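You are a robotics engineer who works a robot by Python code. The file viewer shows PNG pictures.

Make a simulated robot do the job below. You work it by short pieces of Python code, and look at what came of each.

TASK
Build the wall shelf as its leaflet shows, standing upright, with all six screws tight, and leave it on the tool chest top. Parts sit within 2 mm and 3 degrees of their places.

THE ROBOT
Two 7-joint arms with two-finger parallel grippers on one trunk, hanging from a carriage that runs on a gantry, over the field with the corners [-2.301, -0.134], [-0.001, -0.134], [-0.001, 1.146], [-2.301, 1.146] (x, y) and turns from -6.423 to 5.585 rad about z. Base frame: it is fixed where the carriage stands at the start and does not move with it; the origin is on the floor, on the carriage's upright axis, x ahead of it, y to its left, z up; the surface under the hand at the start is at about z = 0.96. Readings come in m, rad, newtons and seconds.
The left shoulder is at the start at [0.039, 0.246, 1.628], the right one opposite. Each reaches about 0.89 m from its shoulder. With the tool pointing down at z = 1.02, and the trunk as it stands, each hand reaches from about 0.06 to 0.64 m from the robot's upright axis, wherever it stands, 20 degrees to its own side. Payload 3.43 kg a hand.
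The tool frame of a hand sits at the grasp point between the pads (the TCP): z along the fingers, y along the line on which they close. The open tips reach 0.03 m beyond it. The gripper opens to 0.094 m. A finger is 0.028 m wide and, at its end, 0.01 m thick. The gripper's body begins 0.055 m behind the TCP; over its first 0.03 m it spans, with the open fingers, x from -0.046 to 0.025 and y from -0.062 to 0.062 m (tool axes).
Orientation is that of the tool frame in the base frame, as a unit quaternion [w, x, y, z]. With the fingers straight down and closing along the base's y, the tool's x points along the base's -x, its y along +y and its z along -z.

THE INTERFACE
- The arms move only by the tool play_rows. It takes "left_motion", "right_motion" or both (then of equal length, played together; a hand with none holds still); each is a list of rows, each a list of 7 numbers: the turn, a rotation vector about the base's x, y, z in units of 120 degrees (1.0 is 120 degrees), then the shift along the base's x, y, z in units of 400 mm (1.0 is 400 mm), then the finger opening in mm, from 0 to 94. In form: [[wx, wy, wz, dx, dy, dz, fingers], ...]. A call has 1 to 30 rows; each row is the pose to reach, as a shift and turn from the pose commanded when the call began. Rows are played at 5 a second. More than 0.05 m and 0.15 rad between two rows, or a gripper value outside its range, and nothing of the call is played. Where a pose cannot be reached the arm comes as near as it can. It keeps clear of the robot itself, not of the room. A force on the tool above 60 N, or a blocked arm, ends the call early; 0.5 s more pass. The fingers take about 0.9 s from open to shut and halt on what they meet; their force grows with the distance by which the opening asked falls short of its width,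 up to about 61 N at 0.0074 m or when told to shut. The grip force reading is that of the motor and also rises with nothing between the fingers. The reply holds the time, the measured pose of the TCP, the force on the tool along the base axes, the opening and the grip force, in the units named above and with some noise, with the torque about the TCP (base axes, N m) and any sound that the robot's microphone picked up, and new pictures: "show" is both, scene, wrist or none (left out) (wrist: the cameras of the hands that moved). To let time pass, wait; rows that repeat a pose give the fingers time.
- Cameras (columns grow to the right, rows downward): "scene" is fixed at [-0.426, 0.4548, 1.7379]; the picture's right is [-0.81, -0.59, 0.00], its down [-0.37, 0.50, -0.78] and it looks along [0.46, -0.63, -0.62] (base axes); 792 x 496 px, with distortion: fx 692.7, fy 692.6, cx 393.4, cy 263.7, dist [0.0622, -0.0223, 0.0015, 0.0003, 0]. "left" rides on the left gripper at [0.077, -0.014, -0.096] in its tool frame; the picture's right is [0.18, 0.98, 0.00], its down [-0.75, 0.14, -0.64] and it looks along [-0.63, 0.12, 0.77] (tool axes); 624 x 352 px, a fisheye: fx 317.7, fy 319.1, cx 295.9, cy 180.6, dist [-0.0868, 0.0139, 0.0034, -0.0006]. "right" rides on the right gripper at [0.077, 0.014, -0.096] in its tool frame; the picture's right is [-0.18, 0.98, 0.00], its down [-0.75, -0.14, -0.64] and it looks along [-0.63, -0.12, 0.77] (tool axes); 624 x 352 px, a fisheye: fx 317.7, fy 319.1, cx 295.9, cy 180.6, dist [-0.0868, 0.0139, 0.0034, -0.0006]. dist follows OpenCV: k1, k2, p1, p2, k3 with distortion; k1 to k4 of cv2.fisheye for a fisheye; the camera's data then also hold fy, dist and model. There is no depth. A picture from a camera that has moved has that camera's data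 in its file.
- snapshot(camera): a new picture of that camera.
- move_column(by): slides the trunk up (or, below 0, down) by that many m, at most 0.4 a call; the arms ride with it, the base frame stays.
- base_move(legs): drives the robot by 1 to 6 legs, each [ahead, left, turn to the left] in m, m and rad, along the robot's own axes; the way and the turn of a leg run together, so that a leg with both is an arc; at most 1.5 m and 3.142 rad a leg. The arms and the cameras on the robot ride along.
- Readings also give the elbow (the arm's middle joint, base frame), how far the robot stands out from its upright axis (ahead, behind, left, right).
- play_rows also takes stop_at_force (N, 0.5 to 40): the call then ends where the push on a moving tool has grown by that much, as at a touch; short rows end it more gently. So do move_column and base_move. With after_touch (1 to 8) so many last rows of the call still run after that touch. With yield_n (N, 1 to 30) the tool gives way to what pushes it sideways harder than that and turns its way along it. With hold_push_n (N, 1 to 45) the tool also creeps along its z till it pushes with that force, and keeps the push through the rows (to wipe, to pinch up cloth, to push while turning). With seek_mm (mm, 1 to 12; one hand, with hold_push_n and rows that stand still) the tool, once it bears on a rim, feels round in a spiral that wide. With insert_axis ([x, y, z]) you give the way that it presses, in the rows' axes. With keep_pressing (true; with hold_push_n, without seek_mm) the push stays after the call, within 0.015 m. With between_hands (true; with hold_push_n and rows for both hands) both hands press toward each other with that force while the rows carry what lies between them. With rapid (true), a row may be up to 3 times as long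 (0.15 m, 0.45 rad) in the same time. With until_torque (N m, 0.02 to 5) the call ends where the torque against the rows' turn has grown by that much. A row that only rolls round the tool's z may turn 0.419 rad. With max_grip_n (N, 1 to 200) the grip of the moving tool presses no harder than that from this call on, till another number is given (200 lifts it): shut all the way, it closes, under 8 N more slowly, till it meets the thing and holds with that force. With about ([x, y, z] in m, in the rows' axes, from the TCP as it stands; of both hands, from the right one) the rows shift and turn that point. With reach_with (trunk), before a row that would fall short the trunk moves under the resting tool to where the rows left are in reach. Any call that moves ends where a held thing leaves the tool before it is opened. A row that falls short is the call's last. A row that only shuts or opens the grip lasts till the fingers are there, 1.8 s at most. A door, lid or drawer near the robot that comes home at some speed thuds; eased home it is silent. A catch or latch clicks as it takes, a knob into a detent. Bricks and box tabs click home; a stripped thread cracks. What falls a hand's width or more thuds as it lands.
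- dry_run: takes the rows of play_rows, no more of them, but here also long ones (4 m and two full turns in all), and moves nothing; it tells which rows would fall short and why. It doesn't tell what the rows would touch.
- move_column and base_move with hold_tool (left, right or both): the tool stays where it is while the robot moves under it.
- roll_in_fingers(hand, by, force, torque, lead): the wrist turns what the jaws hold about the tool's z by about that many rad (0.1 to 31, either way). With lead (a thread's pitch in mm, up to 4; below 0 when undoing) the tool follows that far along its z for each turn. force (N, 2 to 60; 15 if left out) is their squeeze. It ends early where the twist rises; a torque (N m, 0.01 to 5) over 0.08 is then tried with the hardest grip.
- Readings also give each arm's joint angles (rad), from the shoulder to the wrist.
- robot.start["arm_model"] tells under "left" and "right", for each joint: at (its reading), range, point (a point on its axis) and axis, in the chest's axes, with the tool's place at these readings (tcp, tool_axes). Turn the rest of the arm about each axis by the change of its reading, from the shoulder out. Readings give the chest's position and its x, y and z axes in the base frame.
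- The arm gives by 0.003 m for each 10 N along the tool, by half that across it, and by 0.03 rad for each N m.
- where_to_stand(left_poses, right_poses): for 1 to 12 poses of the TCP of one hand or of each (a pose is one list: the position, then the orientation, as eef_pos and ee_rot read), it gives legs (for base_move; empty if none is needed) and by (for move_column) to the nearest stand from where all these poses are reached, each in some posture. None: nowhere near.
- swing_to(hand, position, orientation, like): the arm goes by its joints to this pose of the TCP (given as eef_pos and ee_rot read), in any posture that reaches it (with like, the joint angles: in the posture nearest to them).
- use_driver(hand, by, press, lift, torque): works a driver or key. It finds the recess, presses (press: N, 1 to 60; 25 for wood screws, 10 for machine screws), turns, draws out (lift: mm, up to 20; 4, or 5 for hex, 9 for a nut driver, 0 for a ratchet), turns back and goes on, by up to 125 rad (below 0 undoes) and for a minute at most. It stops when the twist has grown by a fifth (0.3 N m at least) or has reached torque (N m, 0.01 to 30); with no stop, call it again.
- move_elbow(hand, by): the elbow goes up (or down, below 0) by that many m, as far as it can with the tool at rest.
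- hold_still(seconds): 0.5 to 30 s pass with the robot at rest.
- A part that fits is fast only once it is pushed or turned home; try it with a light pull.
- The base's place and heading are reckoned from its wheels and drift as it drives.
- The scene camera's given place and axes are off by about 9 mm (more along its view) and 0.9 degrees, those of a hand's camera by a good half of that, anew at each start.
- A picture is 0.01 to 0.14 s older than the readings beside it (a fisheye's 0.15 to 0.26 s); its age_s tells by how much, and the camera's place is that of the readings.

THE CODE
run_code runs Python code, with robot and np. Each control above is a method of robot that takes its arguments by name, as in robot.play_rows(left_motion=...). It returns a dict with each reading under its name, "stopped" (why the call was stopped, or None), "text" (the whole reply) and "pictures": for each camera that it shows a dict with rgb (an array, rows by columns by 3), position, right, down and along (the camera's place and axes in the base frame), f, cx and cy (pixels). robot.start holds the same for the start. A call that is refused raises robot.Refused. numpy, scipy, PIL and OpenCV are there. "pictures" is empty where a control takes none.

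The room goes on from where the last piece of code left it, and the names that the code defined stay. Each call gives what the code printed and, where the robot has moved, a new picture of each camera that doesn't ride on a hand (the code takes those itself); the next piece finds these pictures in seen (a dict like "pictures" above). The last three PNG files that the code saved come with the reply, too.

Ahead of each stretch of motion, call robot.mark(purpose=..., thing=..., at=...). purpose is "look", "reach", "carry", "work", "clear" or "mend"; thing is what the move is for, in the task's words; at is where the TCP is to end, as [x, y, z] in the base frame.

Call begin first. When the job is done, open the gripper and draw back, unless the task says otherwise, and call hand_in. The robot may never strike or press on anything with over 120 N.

Request:
begin()

```text
The code runs in /workdir/runs/start0.
time_s: 0.0
left_eef_pos: [0.5347, -0.0065, 1.2832]
left_ee_rot: [0.001, 0.0, 1.0, 0.0]
left_force: [0.5, -0.9, 0.8]
left_ft_torque: [0.03, -0.04, -0.01]
left_opening: 0.0939
left_grasp_force: 0.0
left_joint angles: [0.55, -0.22, -0.482, 1.379, 0.199, -1.969, 0.337]
left_elbow: [0.2341, 0.1594, 1.3611]
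right_eef_pos: [0.3727, -0.3937, 1.0004]
right_ee_rot: [0.001, 0.0, 1.0, 0.0]
right_force: [-1.1, 0.6, -0.2]
right_ft_torque: [0.02, -0.02, -0.02]
right_opening: 0.0939
right_grasp_force: 0.0
right_joint angles: [-0.045, 0.194, 0.333, 1.351, -0.791, -1.292, 0.44]
right_elbow: [0.0525, -0.3224, 1.2967]
trunk travel left (down, up): [-0.781, 0.0]
robot x, y, heading: [0.0025, -0.002, 0.001]
stands out: [0.586, 0.094, 0.315, 0.48]
chest position: [-0.0004, 0.0001, 1.6276]
chest axes: [[1.0, 0.0, 0.0], [0.0, 1.0, 0.0], [0.0, 0.0, 1.0]]
at 0 s; pictures: scene
```

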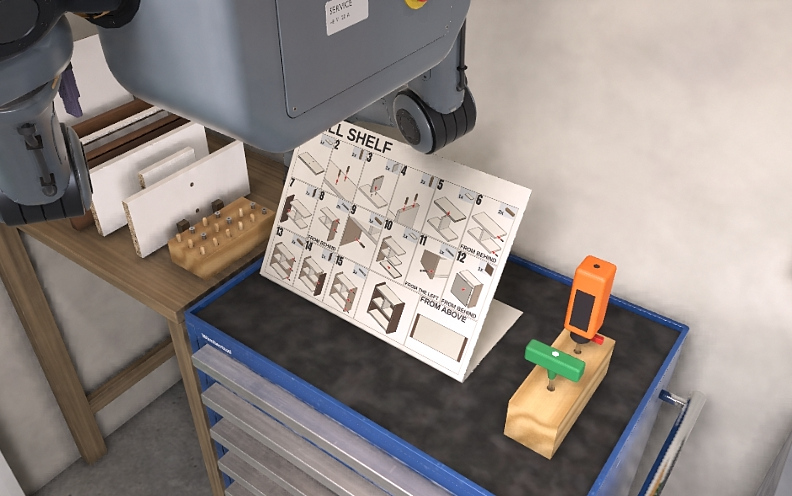

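```python
from PIL import Image
import cv2, json
print(robot.start.keys())
for k,v in robot.start.items():
    if k not in('pictures',): print(k, v)
P={}
for c in ['scene','left','right']:
    r=robot.snapshot(camera=c)
    p=r['pictures'][c]; P[c]=p
    print(c,{k:v for k,v in p.items() if k!='rgb'})
    im=Image.fromarray(p['rgb']); im.resize((im.width*2,im.height*2),Image.LANCZOS).save(f'{c}.png')
```

```text
dict_keys(['stopped', 'text', 'time_s', 'left_eef_pos', 'left_ee_rot', 'left_force', 'left_ft_torque', 'left_opening', 'left_grasp_force', 'left_joint angles', 'left_elbow', 'right_eef_pos', 'right_ee_rot', 'right_force', 'right_ft_torque', 'right_opening', 'right_grasp_force', 'right_joint angles', 'right_elbow', 'trunk travel left (down, up)', 'robot x, y, heading', 'stands out', 'chest position', 'chest axes', 'pictures', 'arm_model'])
stopped None
text time_s: 0.0
left_eef_pos: [0.5347, -0.0065, 1.2832]
left_ee_rot: [0.001, 0.0, 1.0, 0.0]
left_force: [0.5, -0.9, 0.8]
left_ft_torque: [0.03, -0.04, -0.01]
left_opening: 0.0939
left_grasp_force: 0.0
left_joint angles: [0.55, -0.22, -0.482, 1.379, 0.199, -1.969, 0.337]
left_elbow: [0.2341, 0.1594, 1.3611]
right_eef_pos: [0.3727, -0.3937, 1.0004]
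right_ee_rot: [0.001, 0.0, 1.0, 0.0]
right_force: [-1.1, 0.6, -0.2]
right_ft_torque: [0.02, -0.02, -0.02]
right_opening: 0.0939
right_grasp_force: 0.0
right_joint angles: [-0.045, 0.194, 0.333, 1.351, -0.791, -1.292, 0.44]
right_elbow: [0.0525, -0.3224, 1.2967]
trunk travel left (down, up): [-0.781, 0.0]
robot x, y, heading: [0.0025, -0.002, 0.001]
stands out: [0.586, 0.094, 0.315, 0.48]
chest position: [-0.0004, 0.0001, 1.6276]
chest axes: [[1.0, 0.0, 0.0], [0.0, 1.0, 0.0], [0.0, 0.0, 1.0]]
time_s 0.0
left_eef_pos [0.5347, -0.0065, 1.2832]
left_ee_rot [0.001, 0.0, 1.0, 0.0]
left_force [0.5, -0.9, 0.8]
left_ft_torque [0.03, -0.04, -0.01]
left_opening 0.0939
left_grasp_force 0.0
left_joint angles [0.55, -0.22, -0.482, 1.379, 0.199, -1.969, 0.337]
left_elbow [0.2341, 0.1594, 1.3611]
right_eef_pos [0.3727, -0.3937, 1.0004]
right_ee_rot [0.001, 0.0, 1.0, 0.0]
right_force [-1.1, 0.6, -0.2]
right_ft_torque [0.02, -0.02, -0.02]
right_opening 0.0939
right_grasp_force 0.0
right_joint angles [-0.045, 0.194, 0.333, 1.351, -0.791, -1.292, 0.44]
right_elbow [0.0525, -0.3224, 1.2967]
trunk travel left (down, up) [-0.781, 0.0]
robot x, y, heading [0.0025, -0.002, 0.001]
stands out [0.586, 0.094, 0.315, 0.48]
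chest position [-0.0004, 0.0001, 1.6276]
chest axes [[1.0, 0.0, 0.0], [0.0, 1.0, 0.0], [0.0, 0.0, 1.0]]
arm_model {'left': {'at': [0.5496, -0.22009, -0.48101, 1.37811, 0.19949, -1.96821, 0.33632], 'range': [[-1.15192, 2.96706], [-0.40143, 2.56563], [-2.56563, 2.56563], [0.03491, 2.51327], [-1.46608, 1.46608], [-2.00713, 2.00713], [-3.00197, 3.00197]], 'point': [[0.04, 0.1732, 0.0], [0.04, 0.2462, 0.0], [0.0918, 0.224, -0.0846], [0.2347, 0.1581, -0.2647], [0.4691, 0.0168, -0.1861], [0.5371, -0.0069, -0.1559], [0.5371, -0.0069, -0.2109]], 'axis': [[0.0, -1.0, 0.0], [0.8527, 0.0, 0.5223], [-0.5098, 0.2182, 0.8322], [-0.4957, -0.8651, -0.0767], [-0.3656, 0.1277, 0.922], [-0.3298, -0.9441, 0.0], [-0.0002, 0.0001, 1.0]], 'slides': [False, False, False, False, False, False, False], 'tcp': [0.5372, -0.0069, -0.3459], 'tool_axes': [[-1.0, -0.0002, -0.0002], [-0.0002, 1.0, -0.0001], [0.0002, -0.0001, -1.0]]}, 'right': {'at': [-0.04468, 0.19338, 0.33318, 1.35071, -0.79116, -1.29137, 0.44052], 'range': [[-1.15192, 2.96706], [-0.40143, 2.56563], [-2.56563, 2.56563], [0.03491, 2.51327], [-1.46608, 1.46608], [-2.00713, 2.00713], [-3.00197, 3.00197]], 'point': [[0.04, -0.1732, 0.0], [0.04, -0.2462, 0.0], [0.0355, -0.2657, -0.0996], [0.0547, -0.3214, -0.3315], [0.3058, -0.4256, -0.4164], [0.3737, -0.3935, -0.438], [0.3737, -0.3935, -0.493]], 'axis': [[0.0, -1.0, 0.0], [-0.999, 0.0, 0.0447], [-0.0439, -0.1923, -0.9804], [-0.3186, -0.9274, 0.1961], [-0.2496, -0.1176, -0.9612], [0.4264, -0.9045, -0.0001], [-0.0001, 0.0, -1.0]], 'slides': [False, False, False, False, False, False, False], 'tcp': [0.3737, -0.3935, -0.628], 'tool_axes': [[-1.0, 0.0, 0.0001], [0.0, 1.0, 0.0], [-0.0001, 0.0, -1.0]]}}
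scene {'position': array([-0.426 ,  0.4548,  1.7379]), 'right': array([-0.8079, -0.5893,  0.    ]), 'down': array([-0.366 ,  0.5017, -0.7838]), 'along': array([ 0.4619, -0.6332, -0.621 ]), 'f': 692.7, 'cx': 393.4, 'cy': 263.7, 'fy': 692.6, 'dist': array([ 0.0622, -0.0223,  0.0015,  0.0003,  0.    ]), 'model': 'radial', 'age_s': 0.101}
left {'position': array([ 0.4602, -0.021 ,  1.3779]), 'right': array([-1.820e-01,  9.833e-01, -2.000e-04]), 'down': array([0.7531, 0.1396, 0.6429]), 'along': array([ 0.6322,  0.1169, -0.766 ]), 'f': 317.7, 'cx': 295.9, 'cy': 180.6, 'fy': 319.1, 'dist': array([-0.0868,  0.0139,  0.0034, -0.0006]), 'model': 'fisheye', 'age_s': 0.228}
right {'position': array([ 0.2961, -0.3781,  1.0969]), 'right': array([1.824e-01, 9.832e-01, 4.000e-04]), 'down': array([ 0.7537, -0.14  ,  0.6422]), 'along': array([ 0.6315, -0.1169, -0.7665]), 'f': 317.7, 'cx': 295.9, 'cy': 180.6, 'fy': 319.1, 'dist': array([-0.0868,  0.0139,  0.0034, -0.0006]), 'model': 'fisheye', 'age_s': 0.191}
at 0 s; pictures: scene.png, left.png, right.png
```

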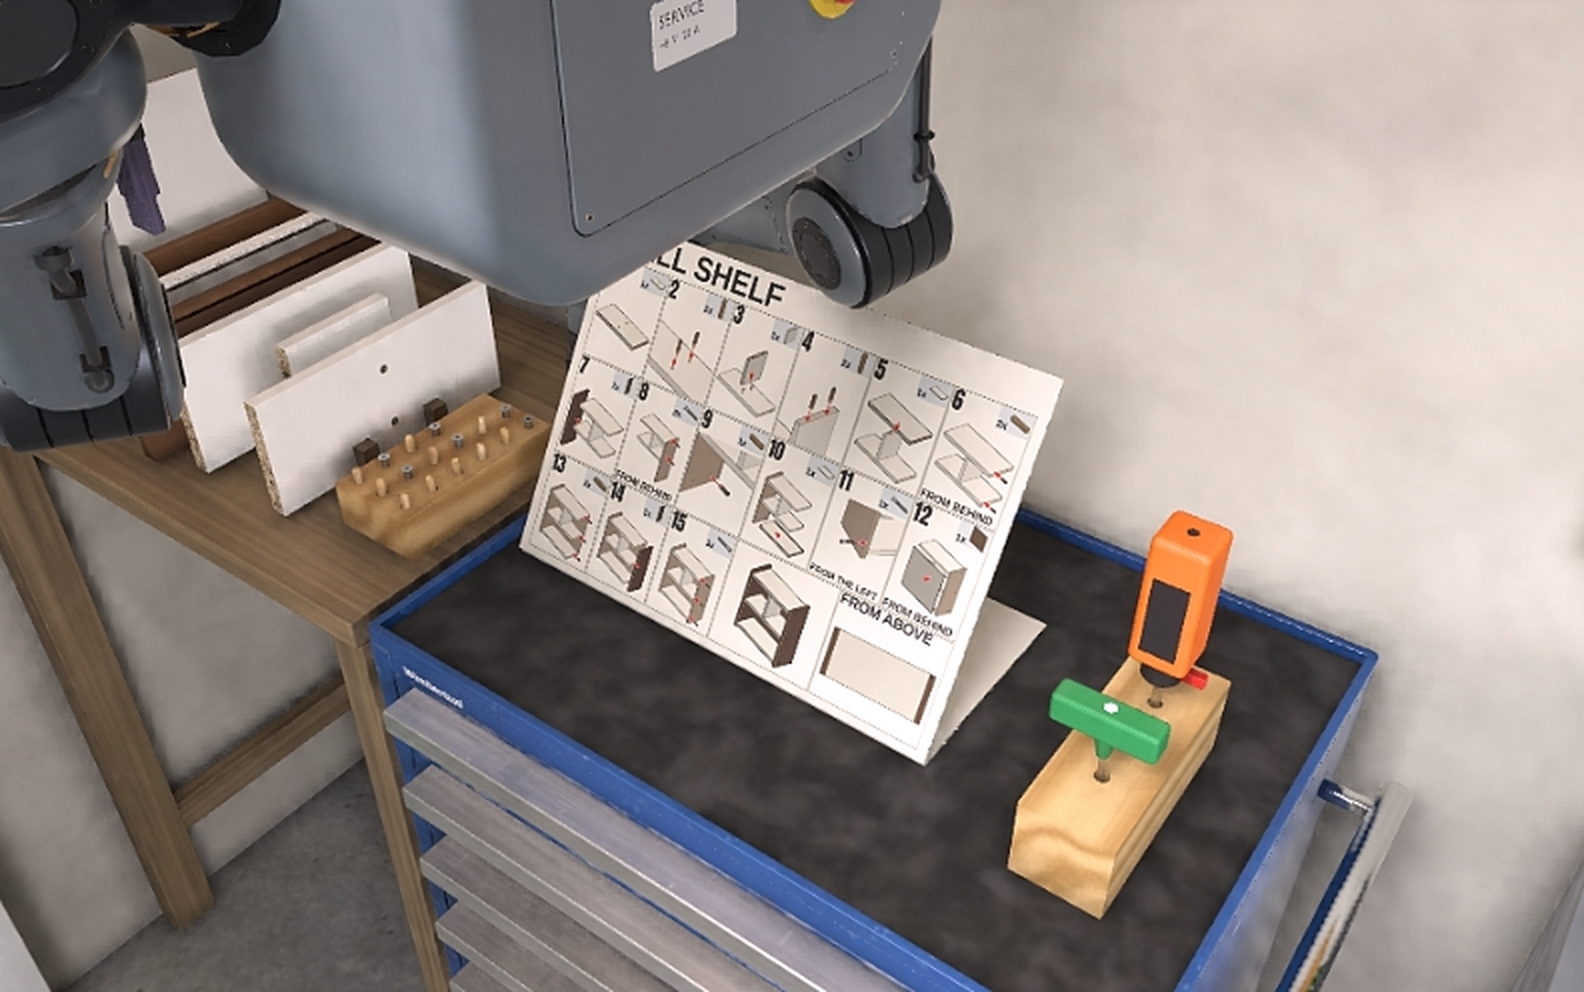

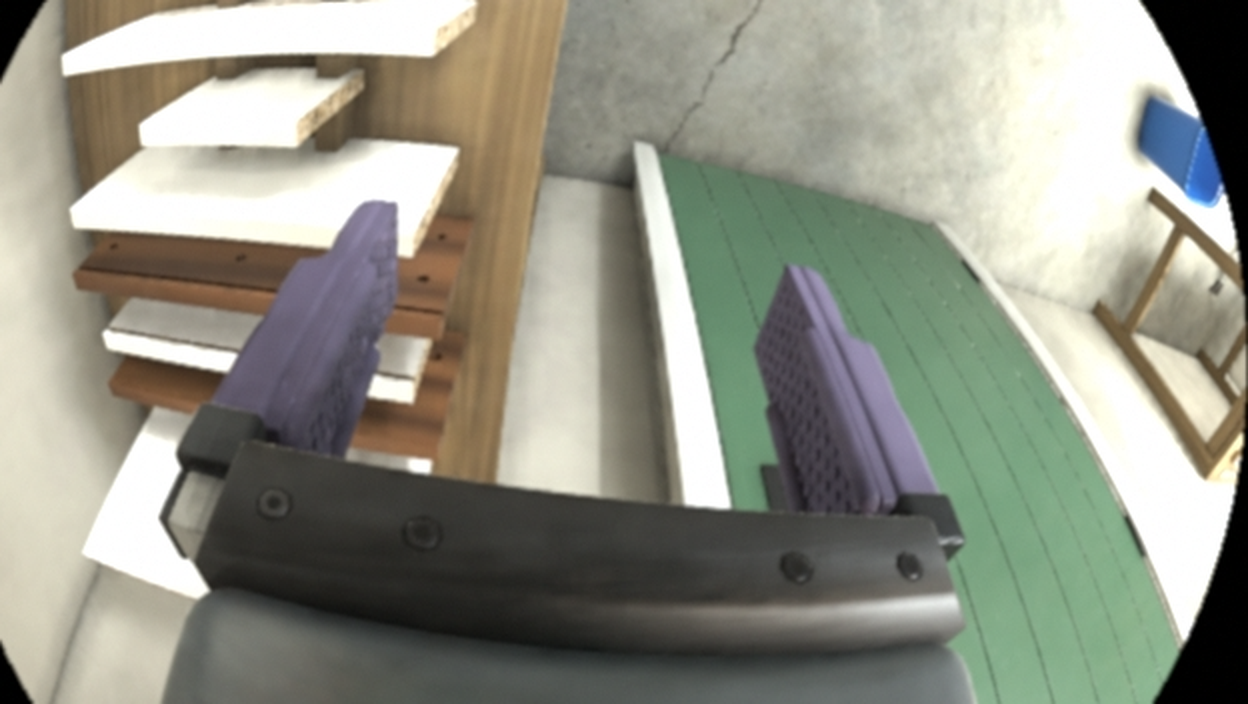

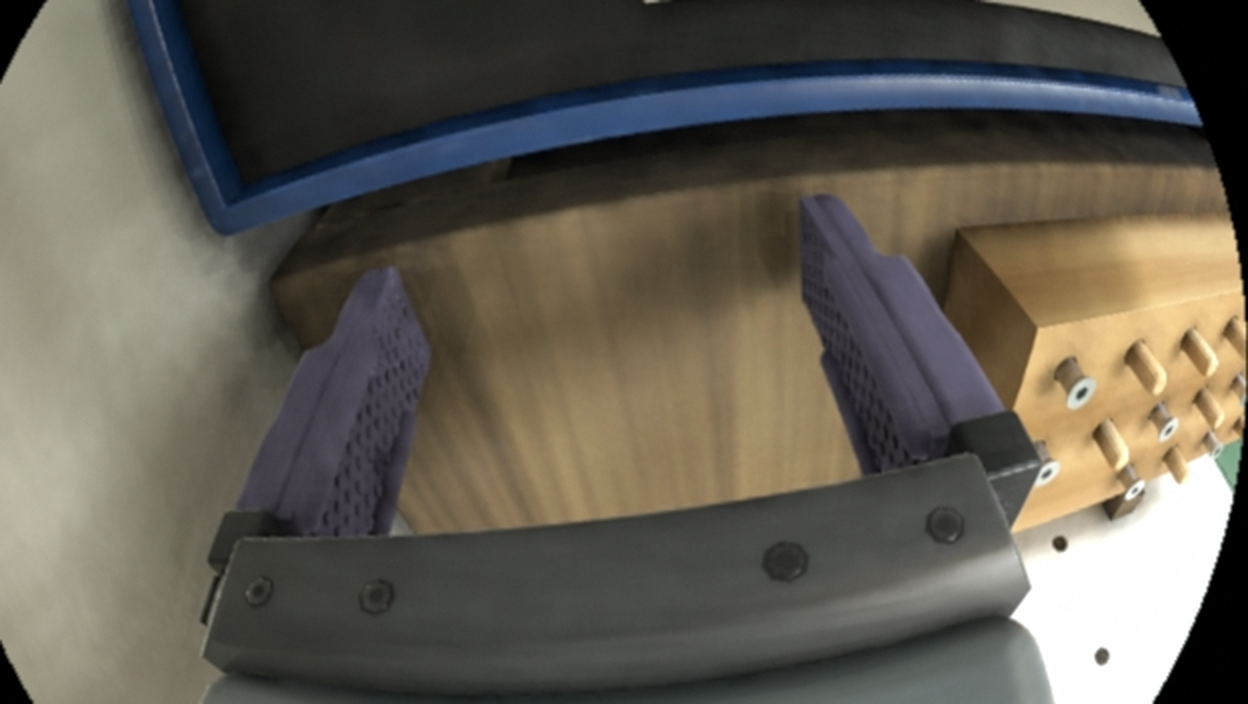

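```python
def avg(cam,n=12):
    ims=[]
    for i in range(n):
        p=robot.snapshot(camera=cam)['pictures'][cam]; ims.append(p['rgb'].astype(np.float32))
    q=dict(p); q['rgb']=np.mean(ims,0); q['sd']=np.std(ims,0).mean()
    return q
S0=avg('scene',16); print(S0['sd'])
def save(a,name,scale=1):
    im=Image.fromarray(np.clip(a,0,255).astype(np.uint8))
    if scale!=1: im=im.resize((int(im.width*scale),int(im.height*scale)),Image.BICUBIC)
    im.save(name)
src=np.float32([[308,107],[532,190],[462,382],[260,273]])
W,H=1800,1350
M=cv2.getPerspectiveTransform(src,np.float32([[0,0],[W,0],[W,H],[0,H]]))
L=cv2.warpPerspective(S0['rgb'],M,(W,H),flags=cv2.INTER_LANCZOS4)
save(L,'leaf.png')
```

```text
0.73255754
at 0 s; pictures: leaf.png
```

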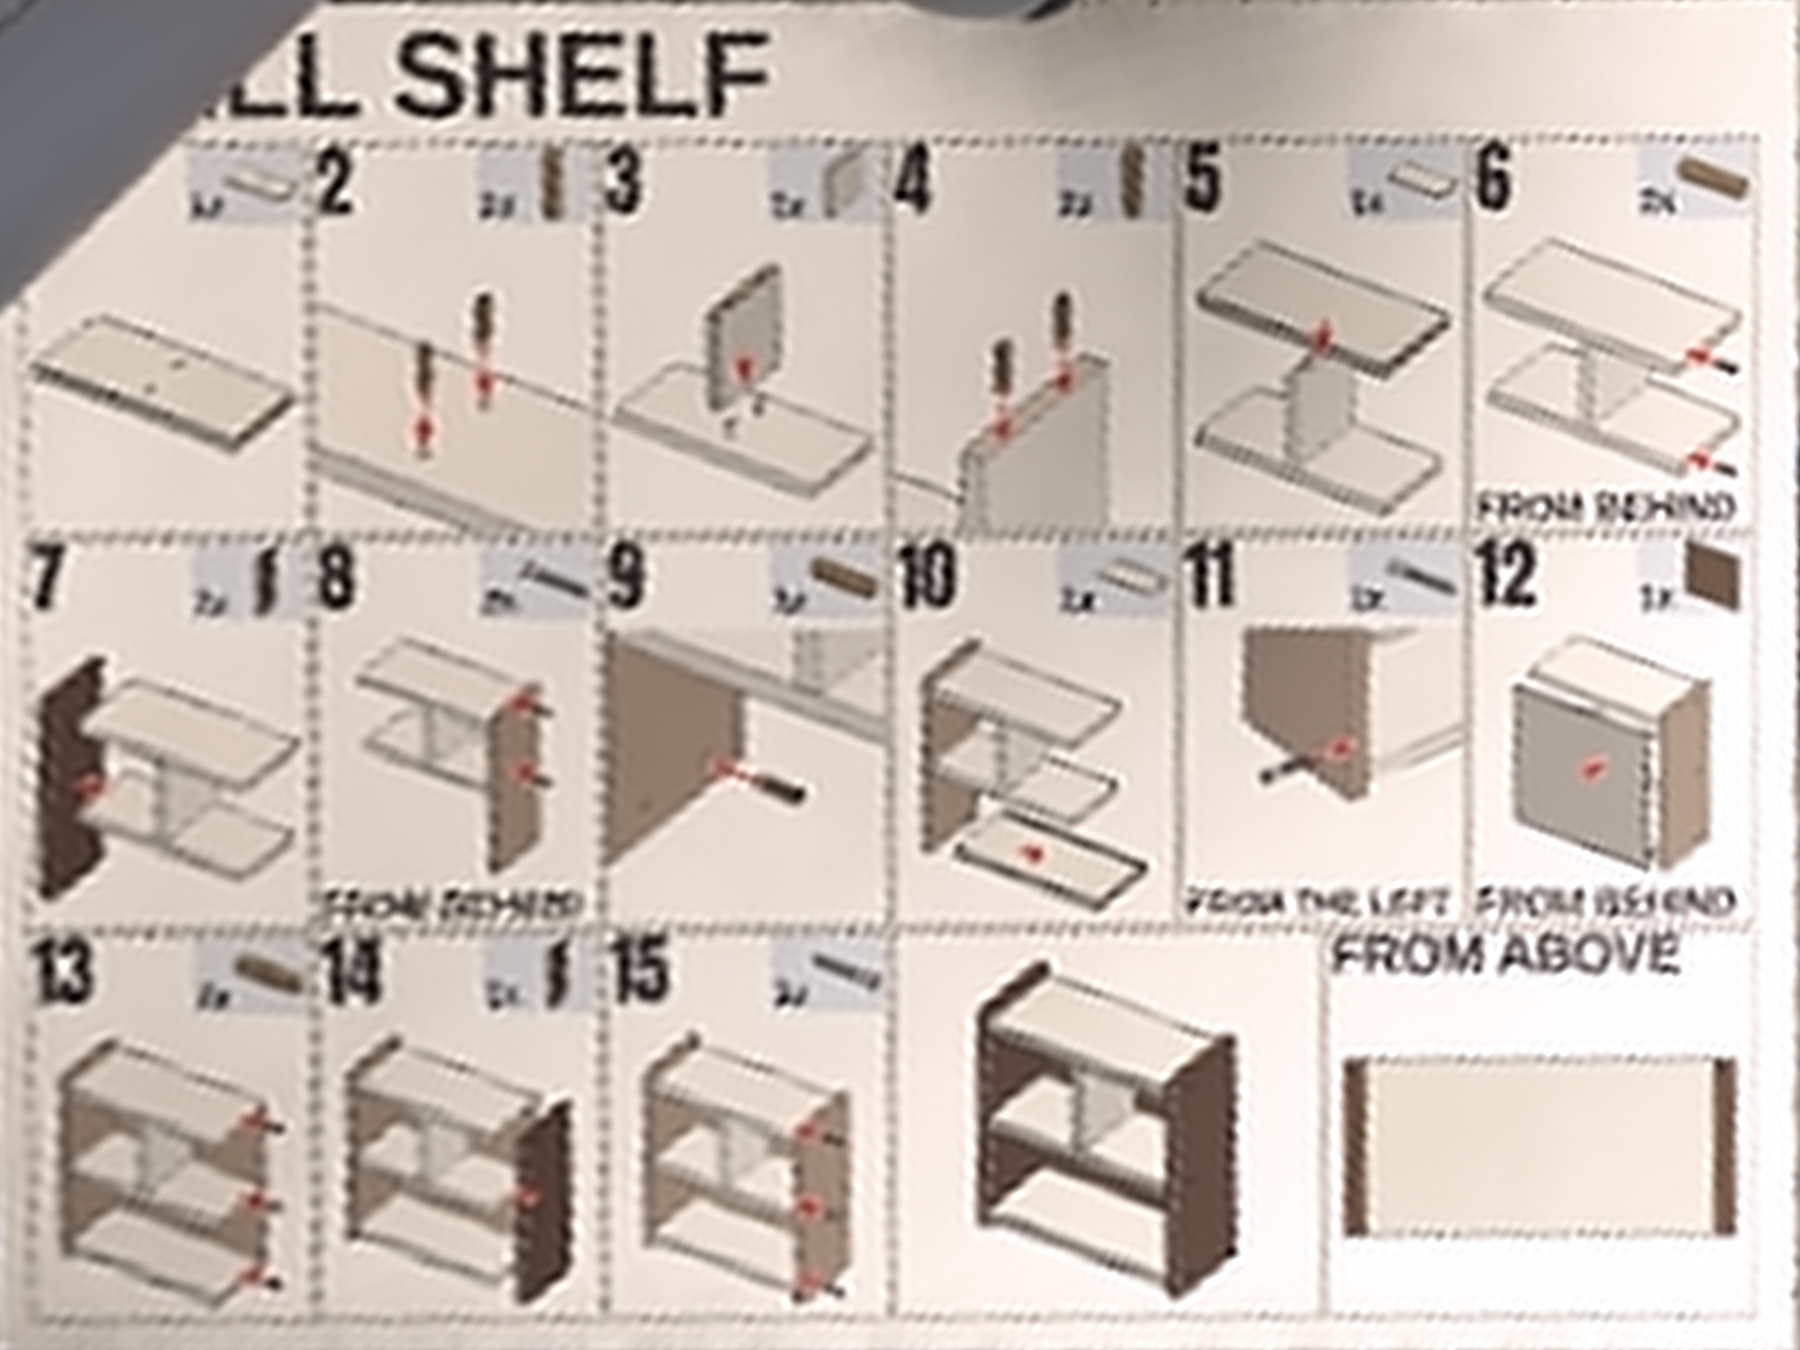

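```python
from scipy.spatial.transform import Rotation as Rot
np.set_printoptions(precision=4,suppress=True,linewidth=160)
def camR(p): return np.array([p['right'],p['down'],p['along']],float).T
def Kof(p): return np.array([[p['f'],0,p['cx']],[0,p.get('fy',p['f']),p['cy']],[0,0,1.]])
def rays_cam(p,uv):
    uv=np.atleast_2d(np.array(uv,float))
    if p['model']=='fisheye':
        x=(uv[:,0]-p['cx'])/p['f']; y=(uv[:,1]-p['cy'])/p['fy']; rd=np.hypot(x,y); k=p['dist']; th=rd.copy()
        for i in range(20):
            t2=th*th; f=th*(1+t2*(k[0]+t2*(k[1]+t2*(k[2]+t2*k[3]))))-rd
            df=1+t2*(3*k[0]+t2*(5*k[1]+t2*(7*k[2]+9*t2*k[3]))); th-=f/df
        s=np.sin(th)/np.maximum(rd,1e-12)
        return np.stack([x*s,y*s,np.cos(th)],1)
    n=cv2.undistortPoints(uv.reshape(-1,1,2),Kof(p),np.array(p['dist'],float)).reshape(-1,2)
    d=np.c_[n,np.ones(len(n))]; return d/np.linalg.norm(d,axis=1)[:,None]
def rays(p,uv): return rays_cam(p,uv)@camR(p).T
def proj_cam(p,c):
    c=np.atleast_2d(c)
    if p['model']=='fisheye':
        r=np.hypot(c[:,0],c[:,1]); th=np.arctan2(r,c[:,2]); k=p['dist']; t2=th*th
        rd=th*(1+t2*(k[0]+t2*(k[1]+t2*(k[2]+t2*k[3])))); s=rd/np.maximum(r,1e-12)
        return np.stack([p['cx']+p['f']*c[:,0]*s,p['cy']+p['fy']*c[:,1]*s],1)
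    x=c[:,0]/c[:,2]; y=c[:,1]/c[:,2]; k1,k2,p1,p2,k3=p['dist']; r2=x*x+y*y; g=1+r2*(k1+r2*(k2+r2*k3))
    xd=x*g+2*p1*x*y+p2*(r2+2*x*x); yd=y*g+p1*(r2+2*y*y)+2*p2*x*y
    return np.stack([p['cx']+p['f']*xd,p['cy']+p['fy']*yd],1)
def proj(p,X): return proj_cam(p,(np.atleast_2d(np.array(X,float))-p['position'])@camR(p))
def onplane(p,uv,p0,n):
    d=rays(p,uv); n=np.array(n,float); t=((np.array(p0,float)-p['position'])@n)/(d@n); return p['position']+d*t[:,None]
def onz(p,uv,z): return onplane(p,uv,[0,0,z],[0,0,1])
def tri(obs):
    A=np.zeros((3,3)); b=np.zeros(3)
    for p,uv in obs:
        d=rays(p,uv)[0]; Mx=np.eye(3)-np.outer(d,d); A+=Mx; b+=Mx@p['position']
    X=np.linalg.solve(A,b); return X,[np.round(proj(p,X)[0]-np.array(uv),1) for p,uv in obs]
def crop(p,x0,y0,x1,y1,name,s=6,grid=10,pts=None,gamma=1.0):
    a=np.clip(p['rgb'],0,255).astype(np.float32)
    if gamma!=1: a=255*(a/255)**gamma
    Mx=np.float32([[s,0,-x0*s],[0,s,-y0*s]])
    im=np.clip(cv2.warpAffine(a,Mx,(int((x1-x0)*s),int((y1-y0)*s)),flags=cv2.INTER_CUBIC),0,255).astype(np.uint8).copy()
    if grid:
        for x in range(int(np.ceil(x0/grid)*grid),int(x1),grid):
            cv2.line(im,(int((x-x0)*s),0),(int((x-x0)*s),8),(255,0,0),1); cv2.putText(im,str(x),(int((x-x0)*s)-10,20),0,0.38,(255,0,0),1,cv2.LINE_AA)
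        for y in range(int(np.ceil(y0/grid)*grid),int(y1),grid):
            cv2.line(im,(0,int((y-y0)*s)),(8,int((y-y0)*s)),(255,0,0),1); cv2.putText(im,str(y),(10,int((y-y0)*s)+4),0,0.38,(255,0,0),1,cv2.LINE_AA)
    if pts is not None:
        for u,v in np.atleast_2d(pts): cv2.drawMarker(im,(int(round((u-x0)*s)),int(round((v-y0)*s))),(0,255,0),cv2.MARKER_CROSS,9,1)
    Image.fromarray(im).save(name)
L0=avg('left',8); R0=avg('right',8)
crop(S0,40,60,300,300,'a.png',6)
crop(R0,440,80,624,352,'b.png',5)
crop(L0,20,0,280,310,'c.png',5)
for z in (0.92,0.96,1.0):
    print(z,onz(S0,[[186,313],[688,326],[260,273],[462,382],[522,313],[503,433],[551,458],[179,315]],z))
print(onz(R0,[[113,116]],0.96),onz(R0,[[113,116]],0.98))
```

```text
0.92 [[ 0.3922 -0.0559  0.92  ]
 [-0.3197 -0.5361  0.92  ]
 [ 0.367  -0.21    0.92  ]
 [-0.0793 -0.2021  0.92  ]
 [-0.0798 -0.3995  0.92  ]
 [-0.1781 -0.1541  0.92  ]
 [-0.2525 -0.1562  0.92  ]
 [ 0.3979 -0.0454  0.92  ]]
0.96 [[ 0.3522 -0.0309  0.96  ]
 [-0.3249 -0.4876  0.96  ]
 [ 0.3283 -0.1775  0.96  ]
 [-0.0962 -0.17    0.96  ]
 [-0.0967 -0.3577  0.96  ]
 [-0.1902 -0.1243  0.96  ]
 [-0.261  -0.1263  0.96  ]
 [ 0.3576 -0.021   0.96  ]]
1.0 [[ 0.3122 -0.0059  1.    ]
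 [-0.3301 -0.4391  1.    ]
 [ 0.2895 -0.145   1.    ]
 [-0.1132 -0.1379  1.    ]
 [-0.1137 -0.3159  1.    ]
 [-0.2023 -0.0945  1.    ]
 [-0.2695 -0.0964  1.    ]
 [ 0.3173  0.0035  1.    ]]
[[ 0.3441 -0.4909  0.96  ]] [[ 0.3371 -0.4744  0.98  ]]
at 0 s; pictures: a.png, b.png, c.png
```

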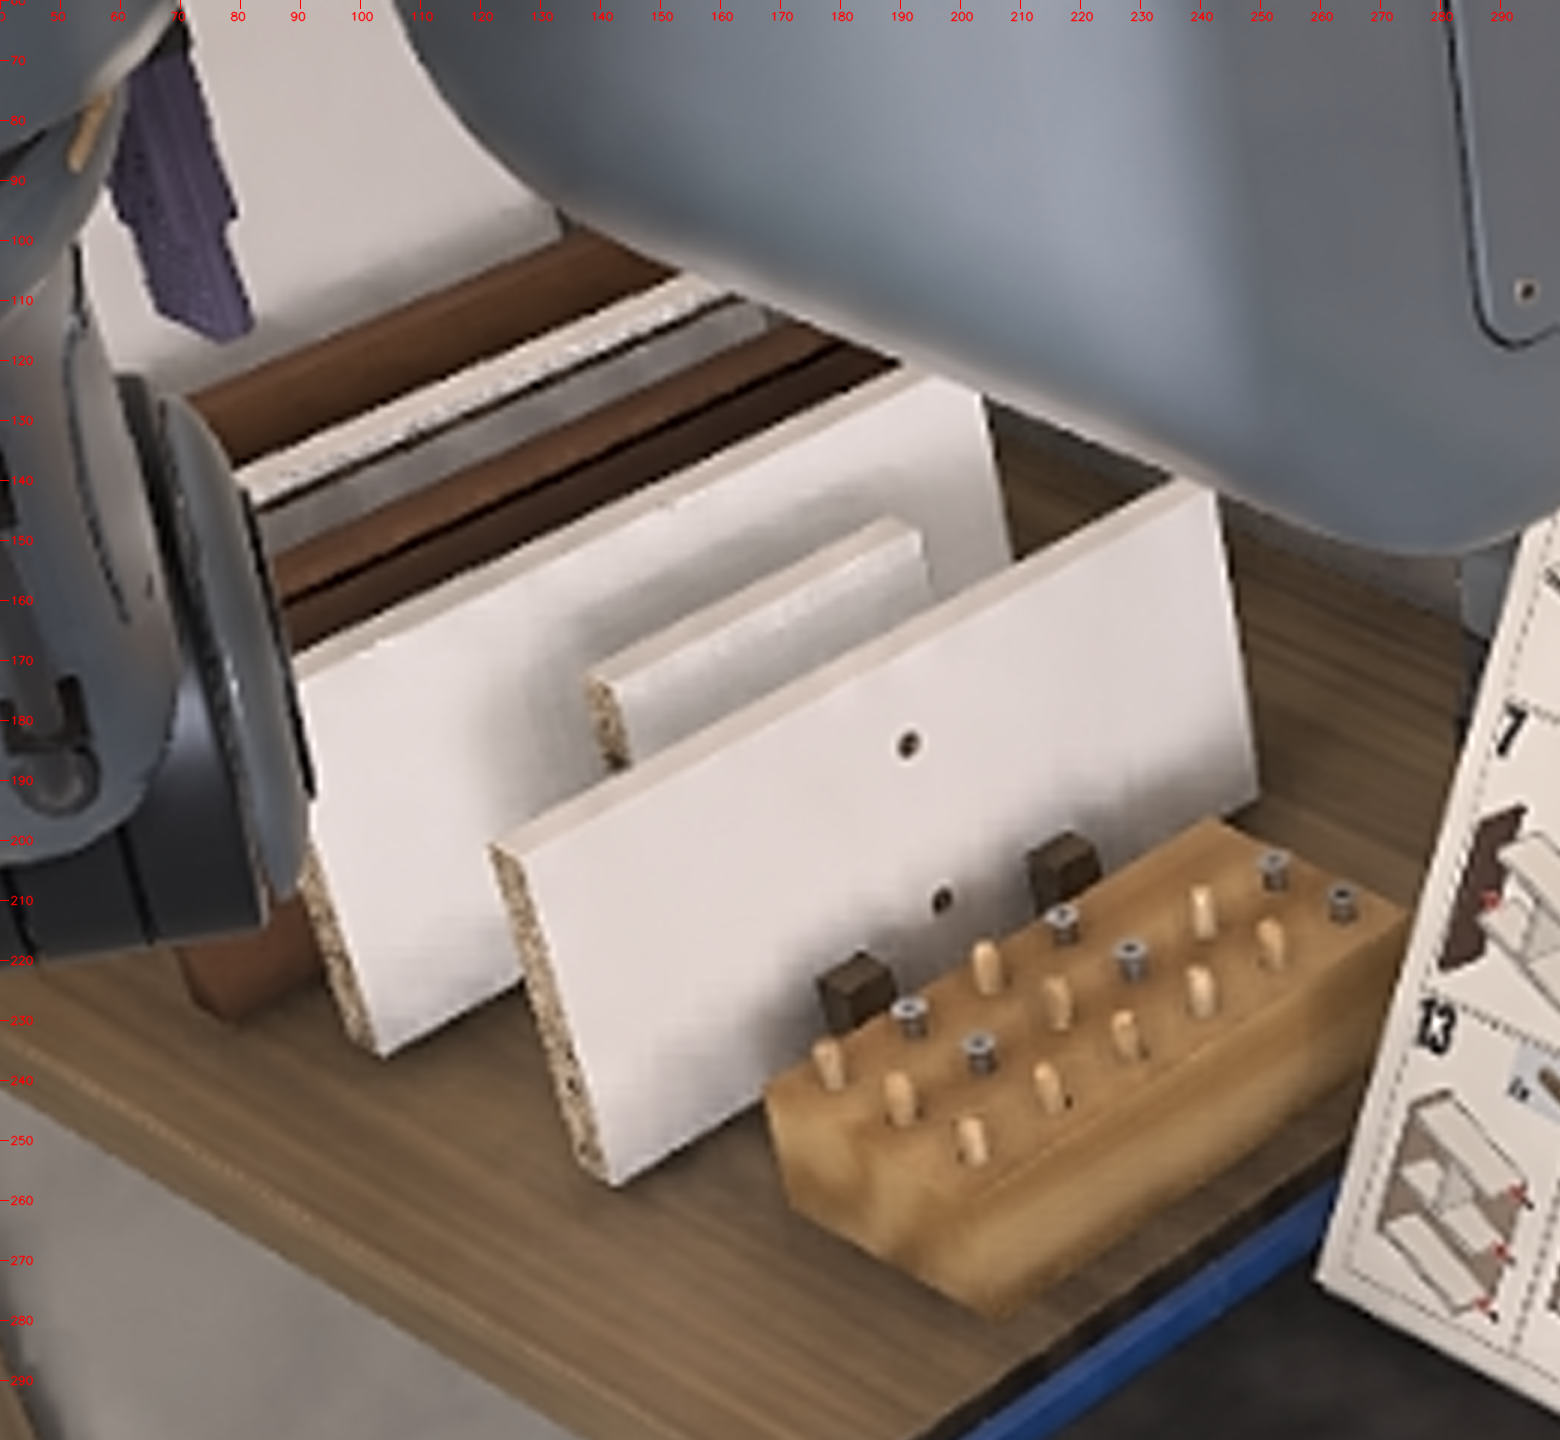

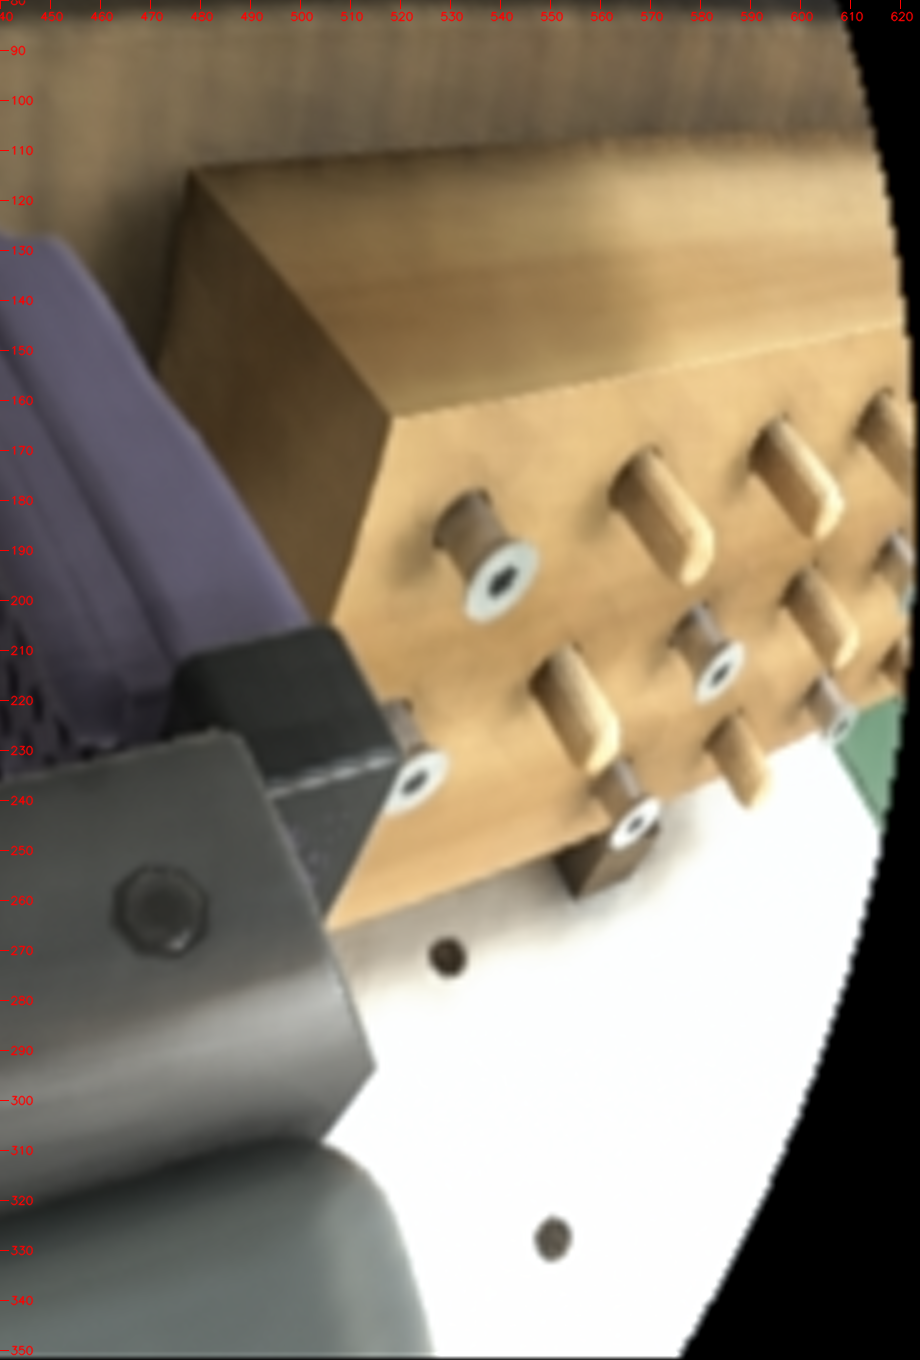

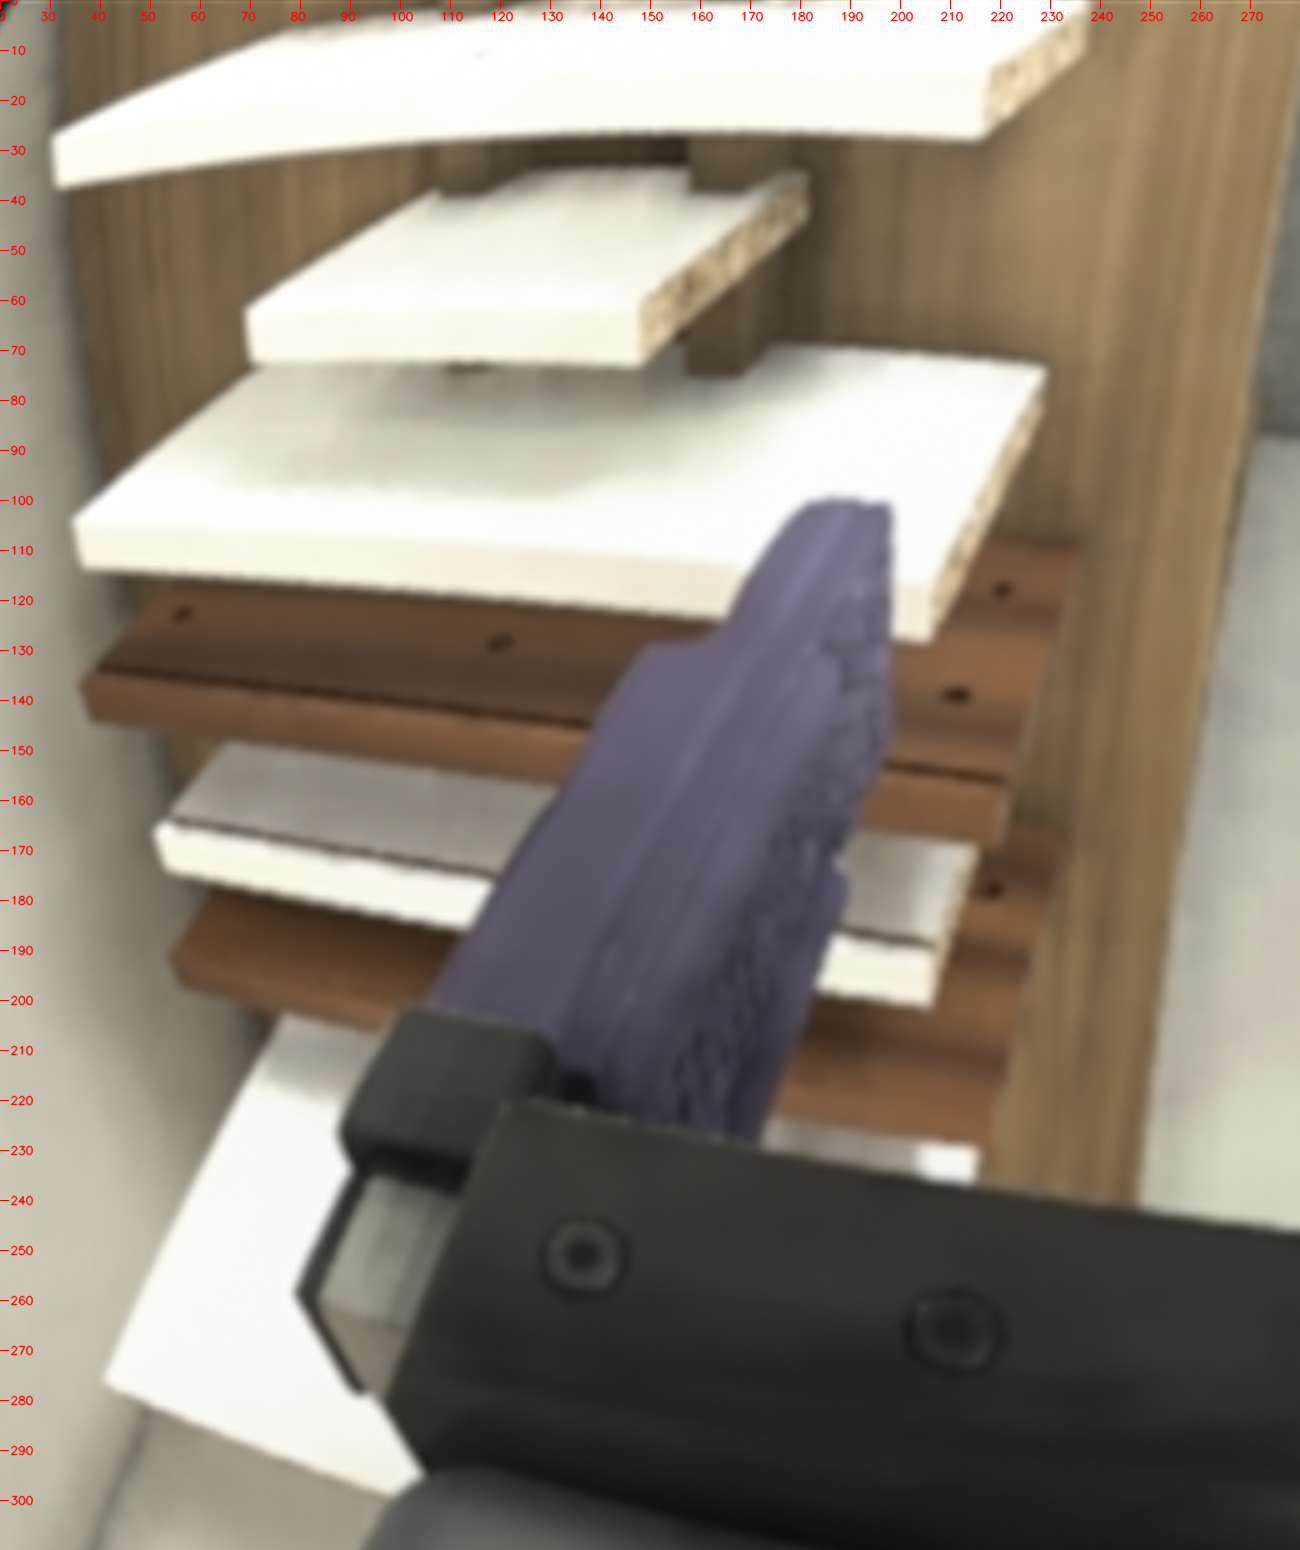

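```python
def T2(name,obs):
    X,r=tri(obs); print(name,X,r); return X
T2('mid +y top -x',[(S0,(127,203)),(L0,(218,13))])
T2('mid +y top +x',[(S0,(122,201)),(L0,(216,28))])
T2('mid -y top -x',[(S0,(242,140)),(L0,(31,27))])
T2('hole up',[(S0,(191.5,184)),(R0,(550.5,327.7))])
T2('hole lo',[(S0,(197,210)),(R0,(529.5,271.3))])
T2('div +y top -x',[(S0,(142.5,174.5)),(L0,(149,60))])
T2('div -y top -x',[(S0,(193,148.5)),(L0,(69,62))])
T2('b3 +y top -x',[(S0,(90,173)),(L0,(208,117))])
T2('b3 +y bot -x',[(S0,(104,236)),(L0,(229,74))])
T2('b3 -y top -x',[(S0,(203,125)),(L0,(35,104))])
T2('screw',[(S0,(263.5,209)),(R0,(540,196))])
T2('screw',[(S0,(252,203.5)),(R0,(522.5,236.5))])
T2('screw',[(S0,(228,218.5)),(R0,(584,214.5))])
T2('screw',[(S0,(217,212.5)),(R0,(567,244.5))])
T2('screw',[(S0,(191.5,228)),(R0,(608,225))])
T2('block corner',[(S0,(275,212)),(R0,(518,163))])
print(onz(L0,[[229,74],[236,108],[232,167],[215,230],[180,34]],0.94))
print(onplane(S0,[[142,258],[249,193],[127,203],[242,140]],[0.487,0,0],[1,0,0]))
```

```text
mid +y top -x [ 0.5167 -0.0807  1.0875] [array([ 2. , -0.7]), array([3.1, 1.6])]
mid +y top +x [ 0.5329 -0.0818  1.0845] [array([ 1.9, -0.6]), array([2.8, 1.5])]
mid -y top -x [ 0.5169 -0.341   1.0909] [array([-0.4,  0.8]), array([-1.1,  0.3])]
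hole up [ 0.52   -0.2114  1.0557] [array([0.1, 0.6]), array([-0.2,  1.5])]
hole lo [ 0.5202 -0.2119  0.9967] [array([0.4, 1.2]), array([-0. ,  2.6])]
div +y top -x [ 0.5683 -0.1515  1.0901] [array([ 0.9, -0.5]), array([1.6, 0.4])]
div -y top -x [ 0.569  -0.2669  1.091 ] [array([ 0.3, -0.5]), array([ 0.9, -0.2])]
b3 +y top -x [ 0.6173 -0.0815  1.1081] [array([-0.9,  0. ]), array([-1. , -0.8])]
b3 +y bot -x [ 0.6273 -0.0811  0.9702] [array([ 2.1, -0.4]), array([2.2, 1.5])]
b3 -y top -x [ 0.6255 -0.3436  1.0935] [array([ 0.6, -1.6]), array([ 1.9, -0.9])]
screw [ 0.4008 -0.2713  1.0138] [array([0.8, 1.3]), array([0.9, 5.7])]
screw [ 0.4317 -0.2717  1.0141] [array([0.6, 1.2]), array([0.3, 4.2])]
screw [ 0.4299 -0.2098  1.015 ] [array([0.7, 1.2]), array([0.4, 3.9])]
screw [ 0.4601 -0.2109  1.0156] [array([0.5, 1.2]), array([0.1, 3.4])]
screw [ 0.4586 -0.1498  1.0161] [array([0.7, 1.4]), array([0.3, 3.3])]
block corner [ 0.3863 -0.2865  1.004 ] [array([1.3, 1.6]), array([1.8, 8. ])]
[[ 0.6377 -0.0891  0.94  ]
 [ 0.6939 -0.0728  0.94  ]
 [ 0.8115 -0.0709  0.94  ]
 [ 0.99   -0.1009  0.94  ]
 [ 0.5793 -0.1708  0.94  ]]
[[ 0.487  -0.0585  0.9959]
 [ 0.487  -0.314   0.9973]
 [ 0.487  -0.06    1.1086]
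 [ 0.487  -0.317   1.1125]]
at 0 s; pictures: none, as the robot has not moved
```

```python
import time, os
print(os.cpu_count())
from scipy.optimize import least_squares
AM=robot.start['arm_model']
def rodr(a,t):
    a=np.asarray(a,float); K=np.array([[0,-a[2],a[1]],[a[2],0,-a[0]],[-a[1],a[0],0]]); return np.eye(3)+np.sin(t)*K+(1-np.cos(t))*K@K
MD={h:dict(at=np.array(AM[h]['at']),rng=np.array(AM[h]['range']),pt=np.array(AM[h]['point']),ax=np.array(AM[h]['axis'])/np.linalg.norm(AM[h]['axis'],axis=1)[:,None],tcp=np.array(AM[h]['tcp']),R=np.array(AM[h]['tool_axes']).T) for h in('left','right')}
def fk(h,q):
    m=MD[h]; R=np.eye(3); t=np.zeros(3); pts=[]; axs=[]
    for i in range(7):
        pts.append(R@m['pt'][i]+t); axs.append(R@m['ax'][i])
        Ri=rodr(m['ax'][i],q[i]-m['at'][i]); t=t+R@(m['pt'][i]-Ri@m['pt'][i]); R=R@Ri
    return R@m['tcp']+t, R@m['R'], np.array(pts), np.array(axs)
def Rz(t): return rodr([0,0,1],t)
def Rx(t): return rodr([1,0,0],t)
def Ry(t): return rodr([0,1,0],t)
def logR(R): return cv2.Rodrigues(np.ascontiguousarray(R,dtype=float))[0].ravel()
def expR(v): return cv2.Rodrigues(np.array(v,float))[0]
def q2R(q): return Rot.from_quat([q[1],q[2],q[3],q[0]]).as_matrix()
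def R2q(R):
    q=Rot.from_matrix(R).as_quat(); return [float(q[3]),float(q[0]),float(q[1]),float(q[2])]
def toolR(z,x):
    z=np.array(z,float); z/=np.linalg.norm(z); x=np.array(x,float); x-=z*(x@z); x/=np.linalg.norm(x); return np.array([x,np.cross(z,x),z]).T
def ik(h,p,R,stand,q0,it=80,center=0.02):
    # stand = x,y,heading,chest z
    Rb=Rz(stand[2]); pc=Rb.T@(np.array(p)-[stand[0],stand[1],stand[3]]); Rc=Rb.T@R
    m=MD[h]; q=np.array(q0,float); lo,hi=m['rng'].T; mid=(lo+hi)/2; hw=(hi-lo)/2
    for i in range(it):
        t,Rt,pts,axs=fk(h,q); e=np.r_[pc-t,0.3*logR(Rc@Rt.T)]
        J=np.r_[np.cross(axs,t-pts).T,0.3*axs.T]
        Jp=J.T@np.linalg.inv(J@J.T+1e-4*np.eye(6))
        u=(q-mid)/hw; g=-u**5*center*20
        dq=Jp@e+(np.eye(7)-Jp@J)@g*(i<it-10)
        n=np.abs(dq).max()
        if n>0.3: dq*=0.3/n
        q=np.clip(q+dq,lo,hi)
    t,Rt,pts,axs=fk(h,q); err=np.linalg.norm(np.r_[pc-t,0.3*logR(Rc@Rt.T)])
    return q,err,np.minimum(q-lo,hi-q).min(),(Rb@pts.T).T+[stand[0],stand[1],stand[3]]
rng_=np.random.default_rng(0)
def ikbest(h,p,R,stand,n=6):
    best=None; m=MD[h]
    for k in range(n):
        q0=m['at'] if k==0 else (np.array([0.3,0.5,0,1.3,0,0,0])+rng_.normal(size=7)*[0.6,0.4,0.7,0.3,0.4,1,1.5]).clip(*m['rng'].T)
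        r=ik(h,p,R,stand,q0,50)
        sc=r[2]-100*max(r[1]-0.001,0)
        if best is None or sc>best[0]: best=(sc,r)
    return best[1]
for h in('left','right'):
    t,R,pts,axs=fk(h,np.zeros(7)); print(h,t,R,pts,axs,sep='\n')
print([a for a in dir(robot) if not a.startswith('_')])
```

```text
2
left
[ 0.04    0.2462 -0.8899]
[[-1.      0.0002 -0.0001]
 [ 0.0002  1.     -0.0001]
 [ 0.0001 -0.0001 -1.    ]]
[[ 0.04    0.1732  0.    ]
 [ 0.04    0.2462  0.    ]
 [ 0.04    0.2462 -0.1017]
 [ 0.0713  0.2462 -0.3388]
 [ 0.04    0.2462 -0.6218]
 [ 0.04    0.2462 -0.6999]
 [ 0.04    0.2462 -0.7549]]
[[ 0.     -1.      0.    ]
 [ 1.      0.     -0.    ]
 [-0.     -0.0001  1.    ]
 [-0.0001 -1.     -0.    ]
 [ 1.     -0.0001 -0.0001]
 [-0.0001 -1.      0.    ]
 [ 0.0001  0.0001  1.    ]]
right
[ 0.04   -0.2462 -0.89  ]
[[-1.     -0.0001 -0.0001]
 [-0.0001  1.     -0.    ]
 [ 0.0001 -0.     -1.    ]]
[[ 0.04   -0.1732  0.    ]
 [ 0.04   -0.2462  0.    ]
 [ 0.04   -0.2462 -0.1016]
 [ 0.0712 -0.2463 -0.3388]
 [ 0.04   -0.2463 -0.6219]
 [ 0.04   -0.2462 -0.7   ]
 [ 0.04   -0.2462 -0.755 ]]
[[ 0.     -1.      0.    ]
 [-1.      0.      0.    ]
 [-0.0001 -0.0001 -1.    ]
 [ 0.     -1.      0.    ]
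 [-1.     -0.0001  0.0001]
 [ 0.0001 -1.     -0.    ]
 [-0.0001 -0.     -1.    ]]
['Refused', 'start']
at 0 s; pictures: none, as the robot has not moved
```

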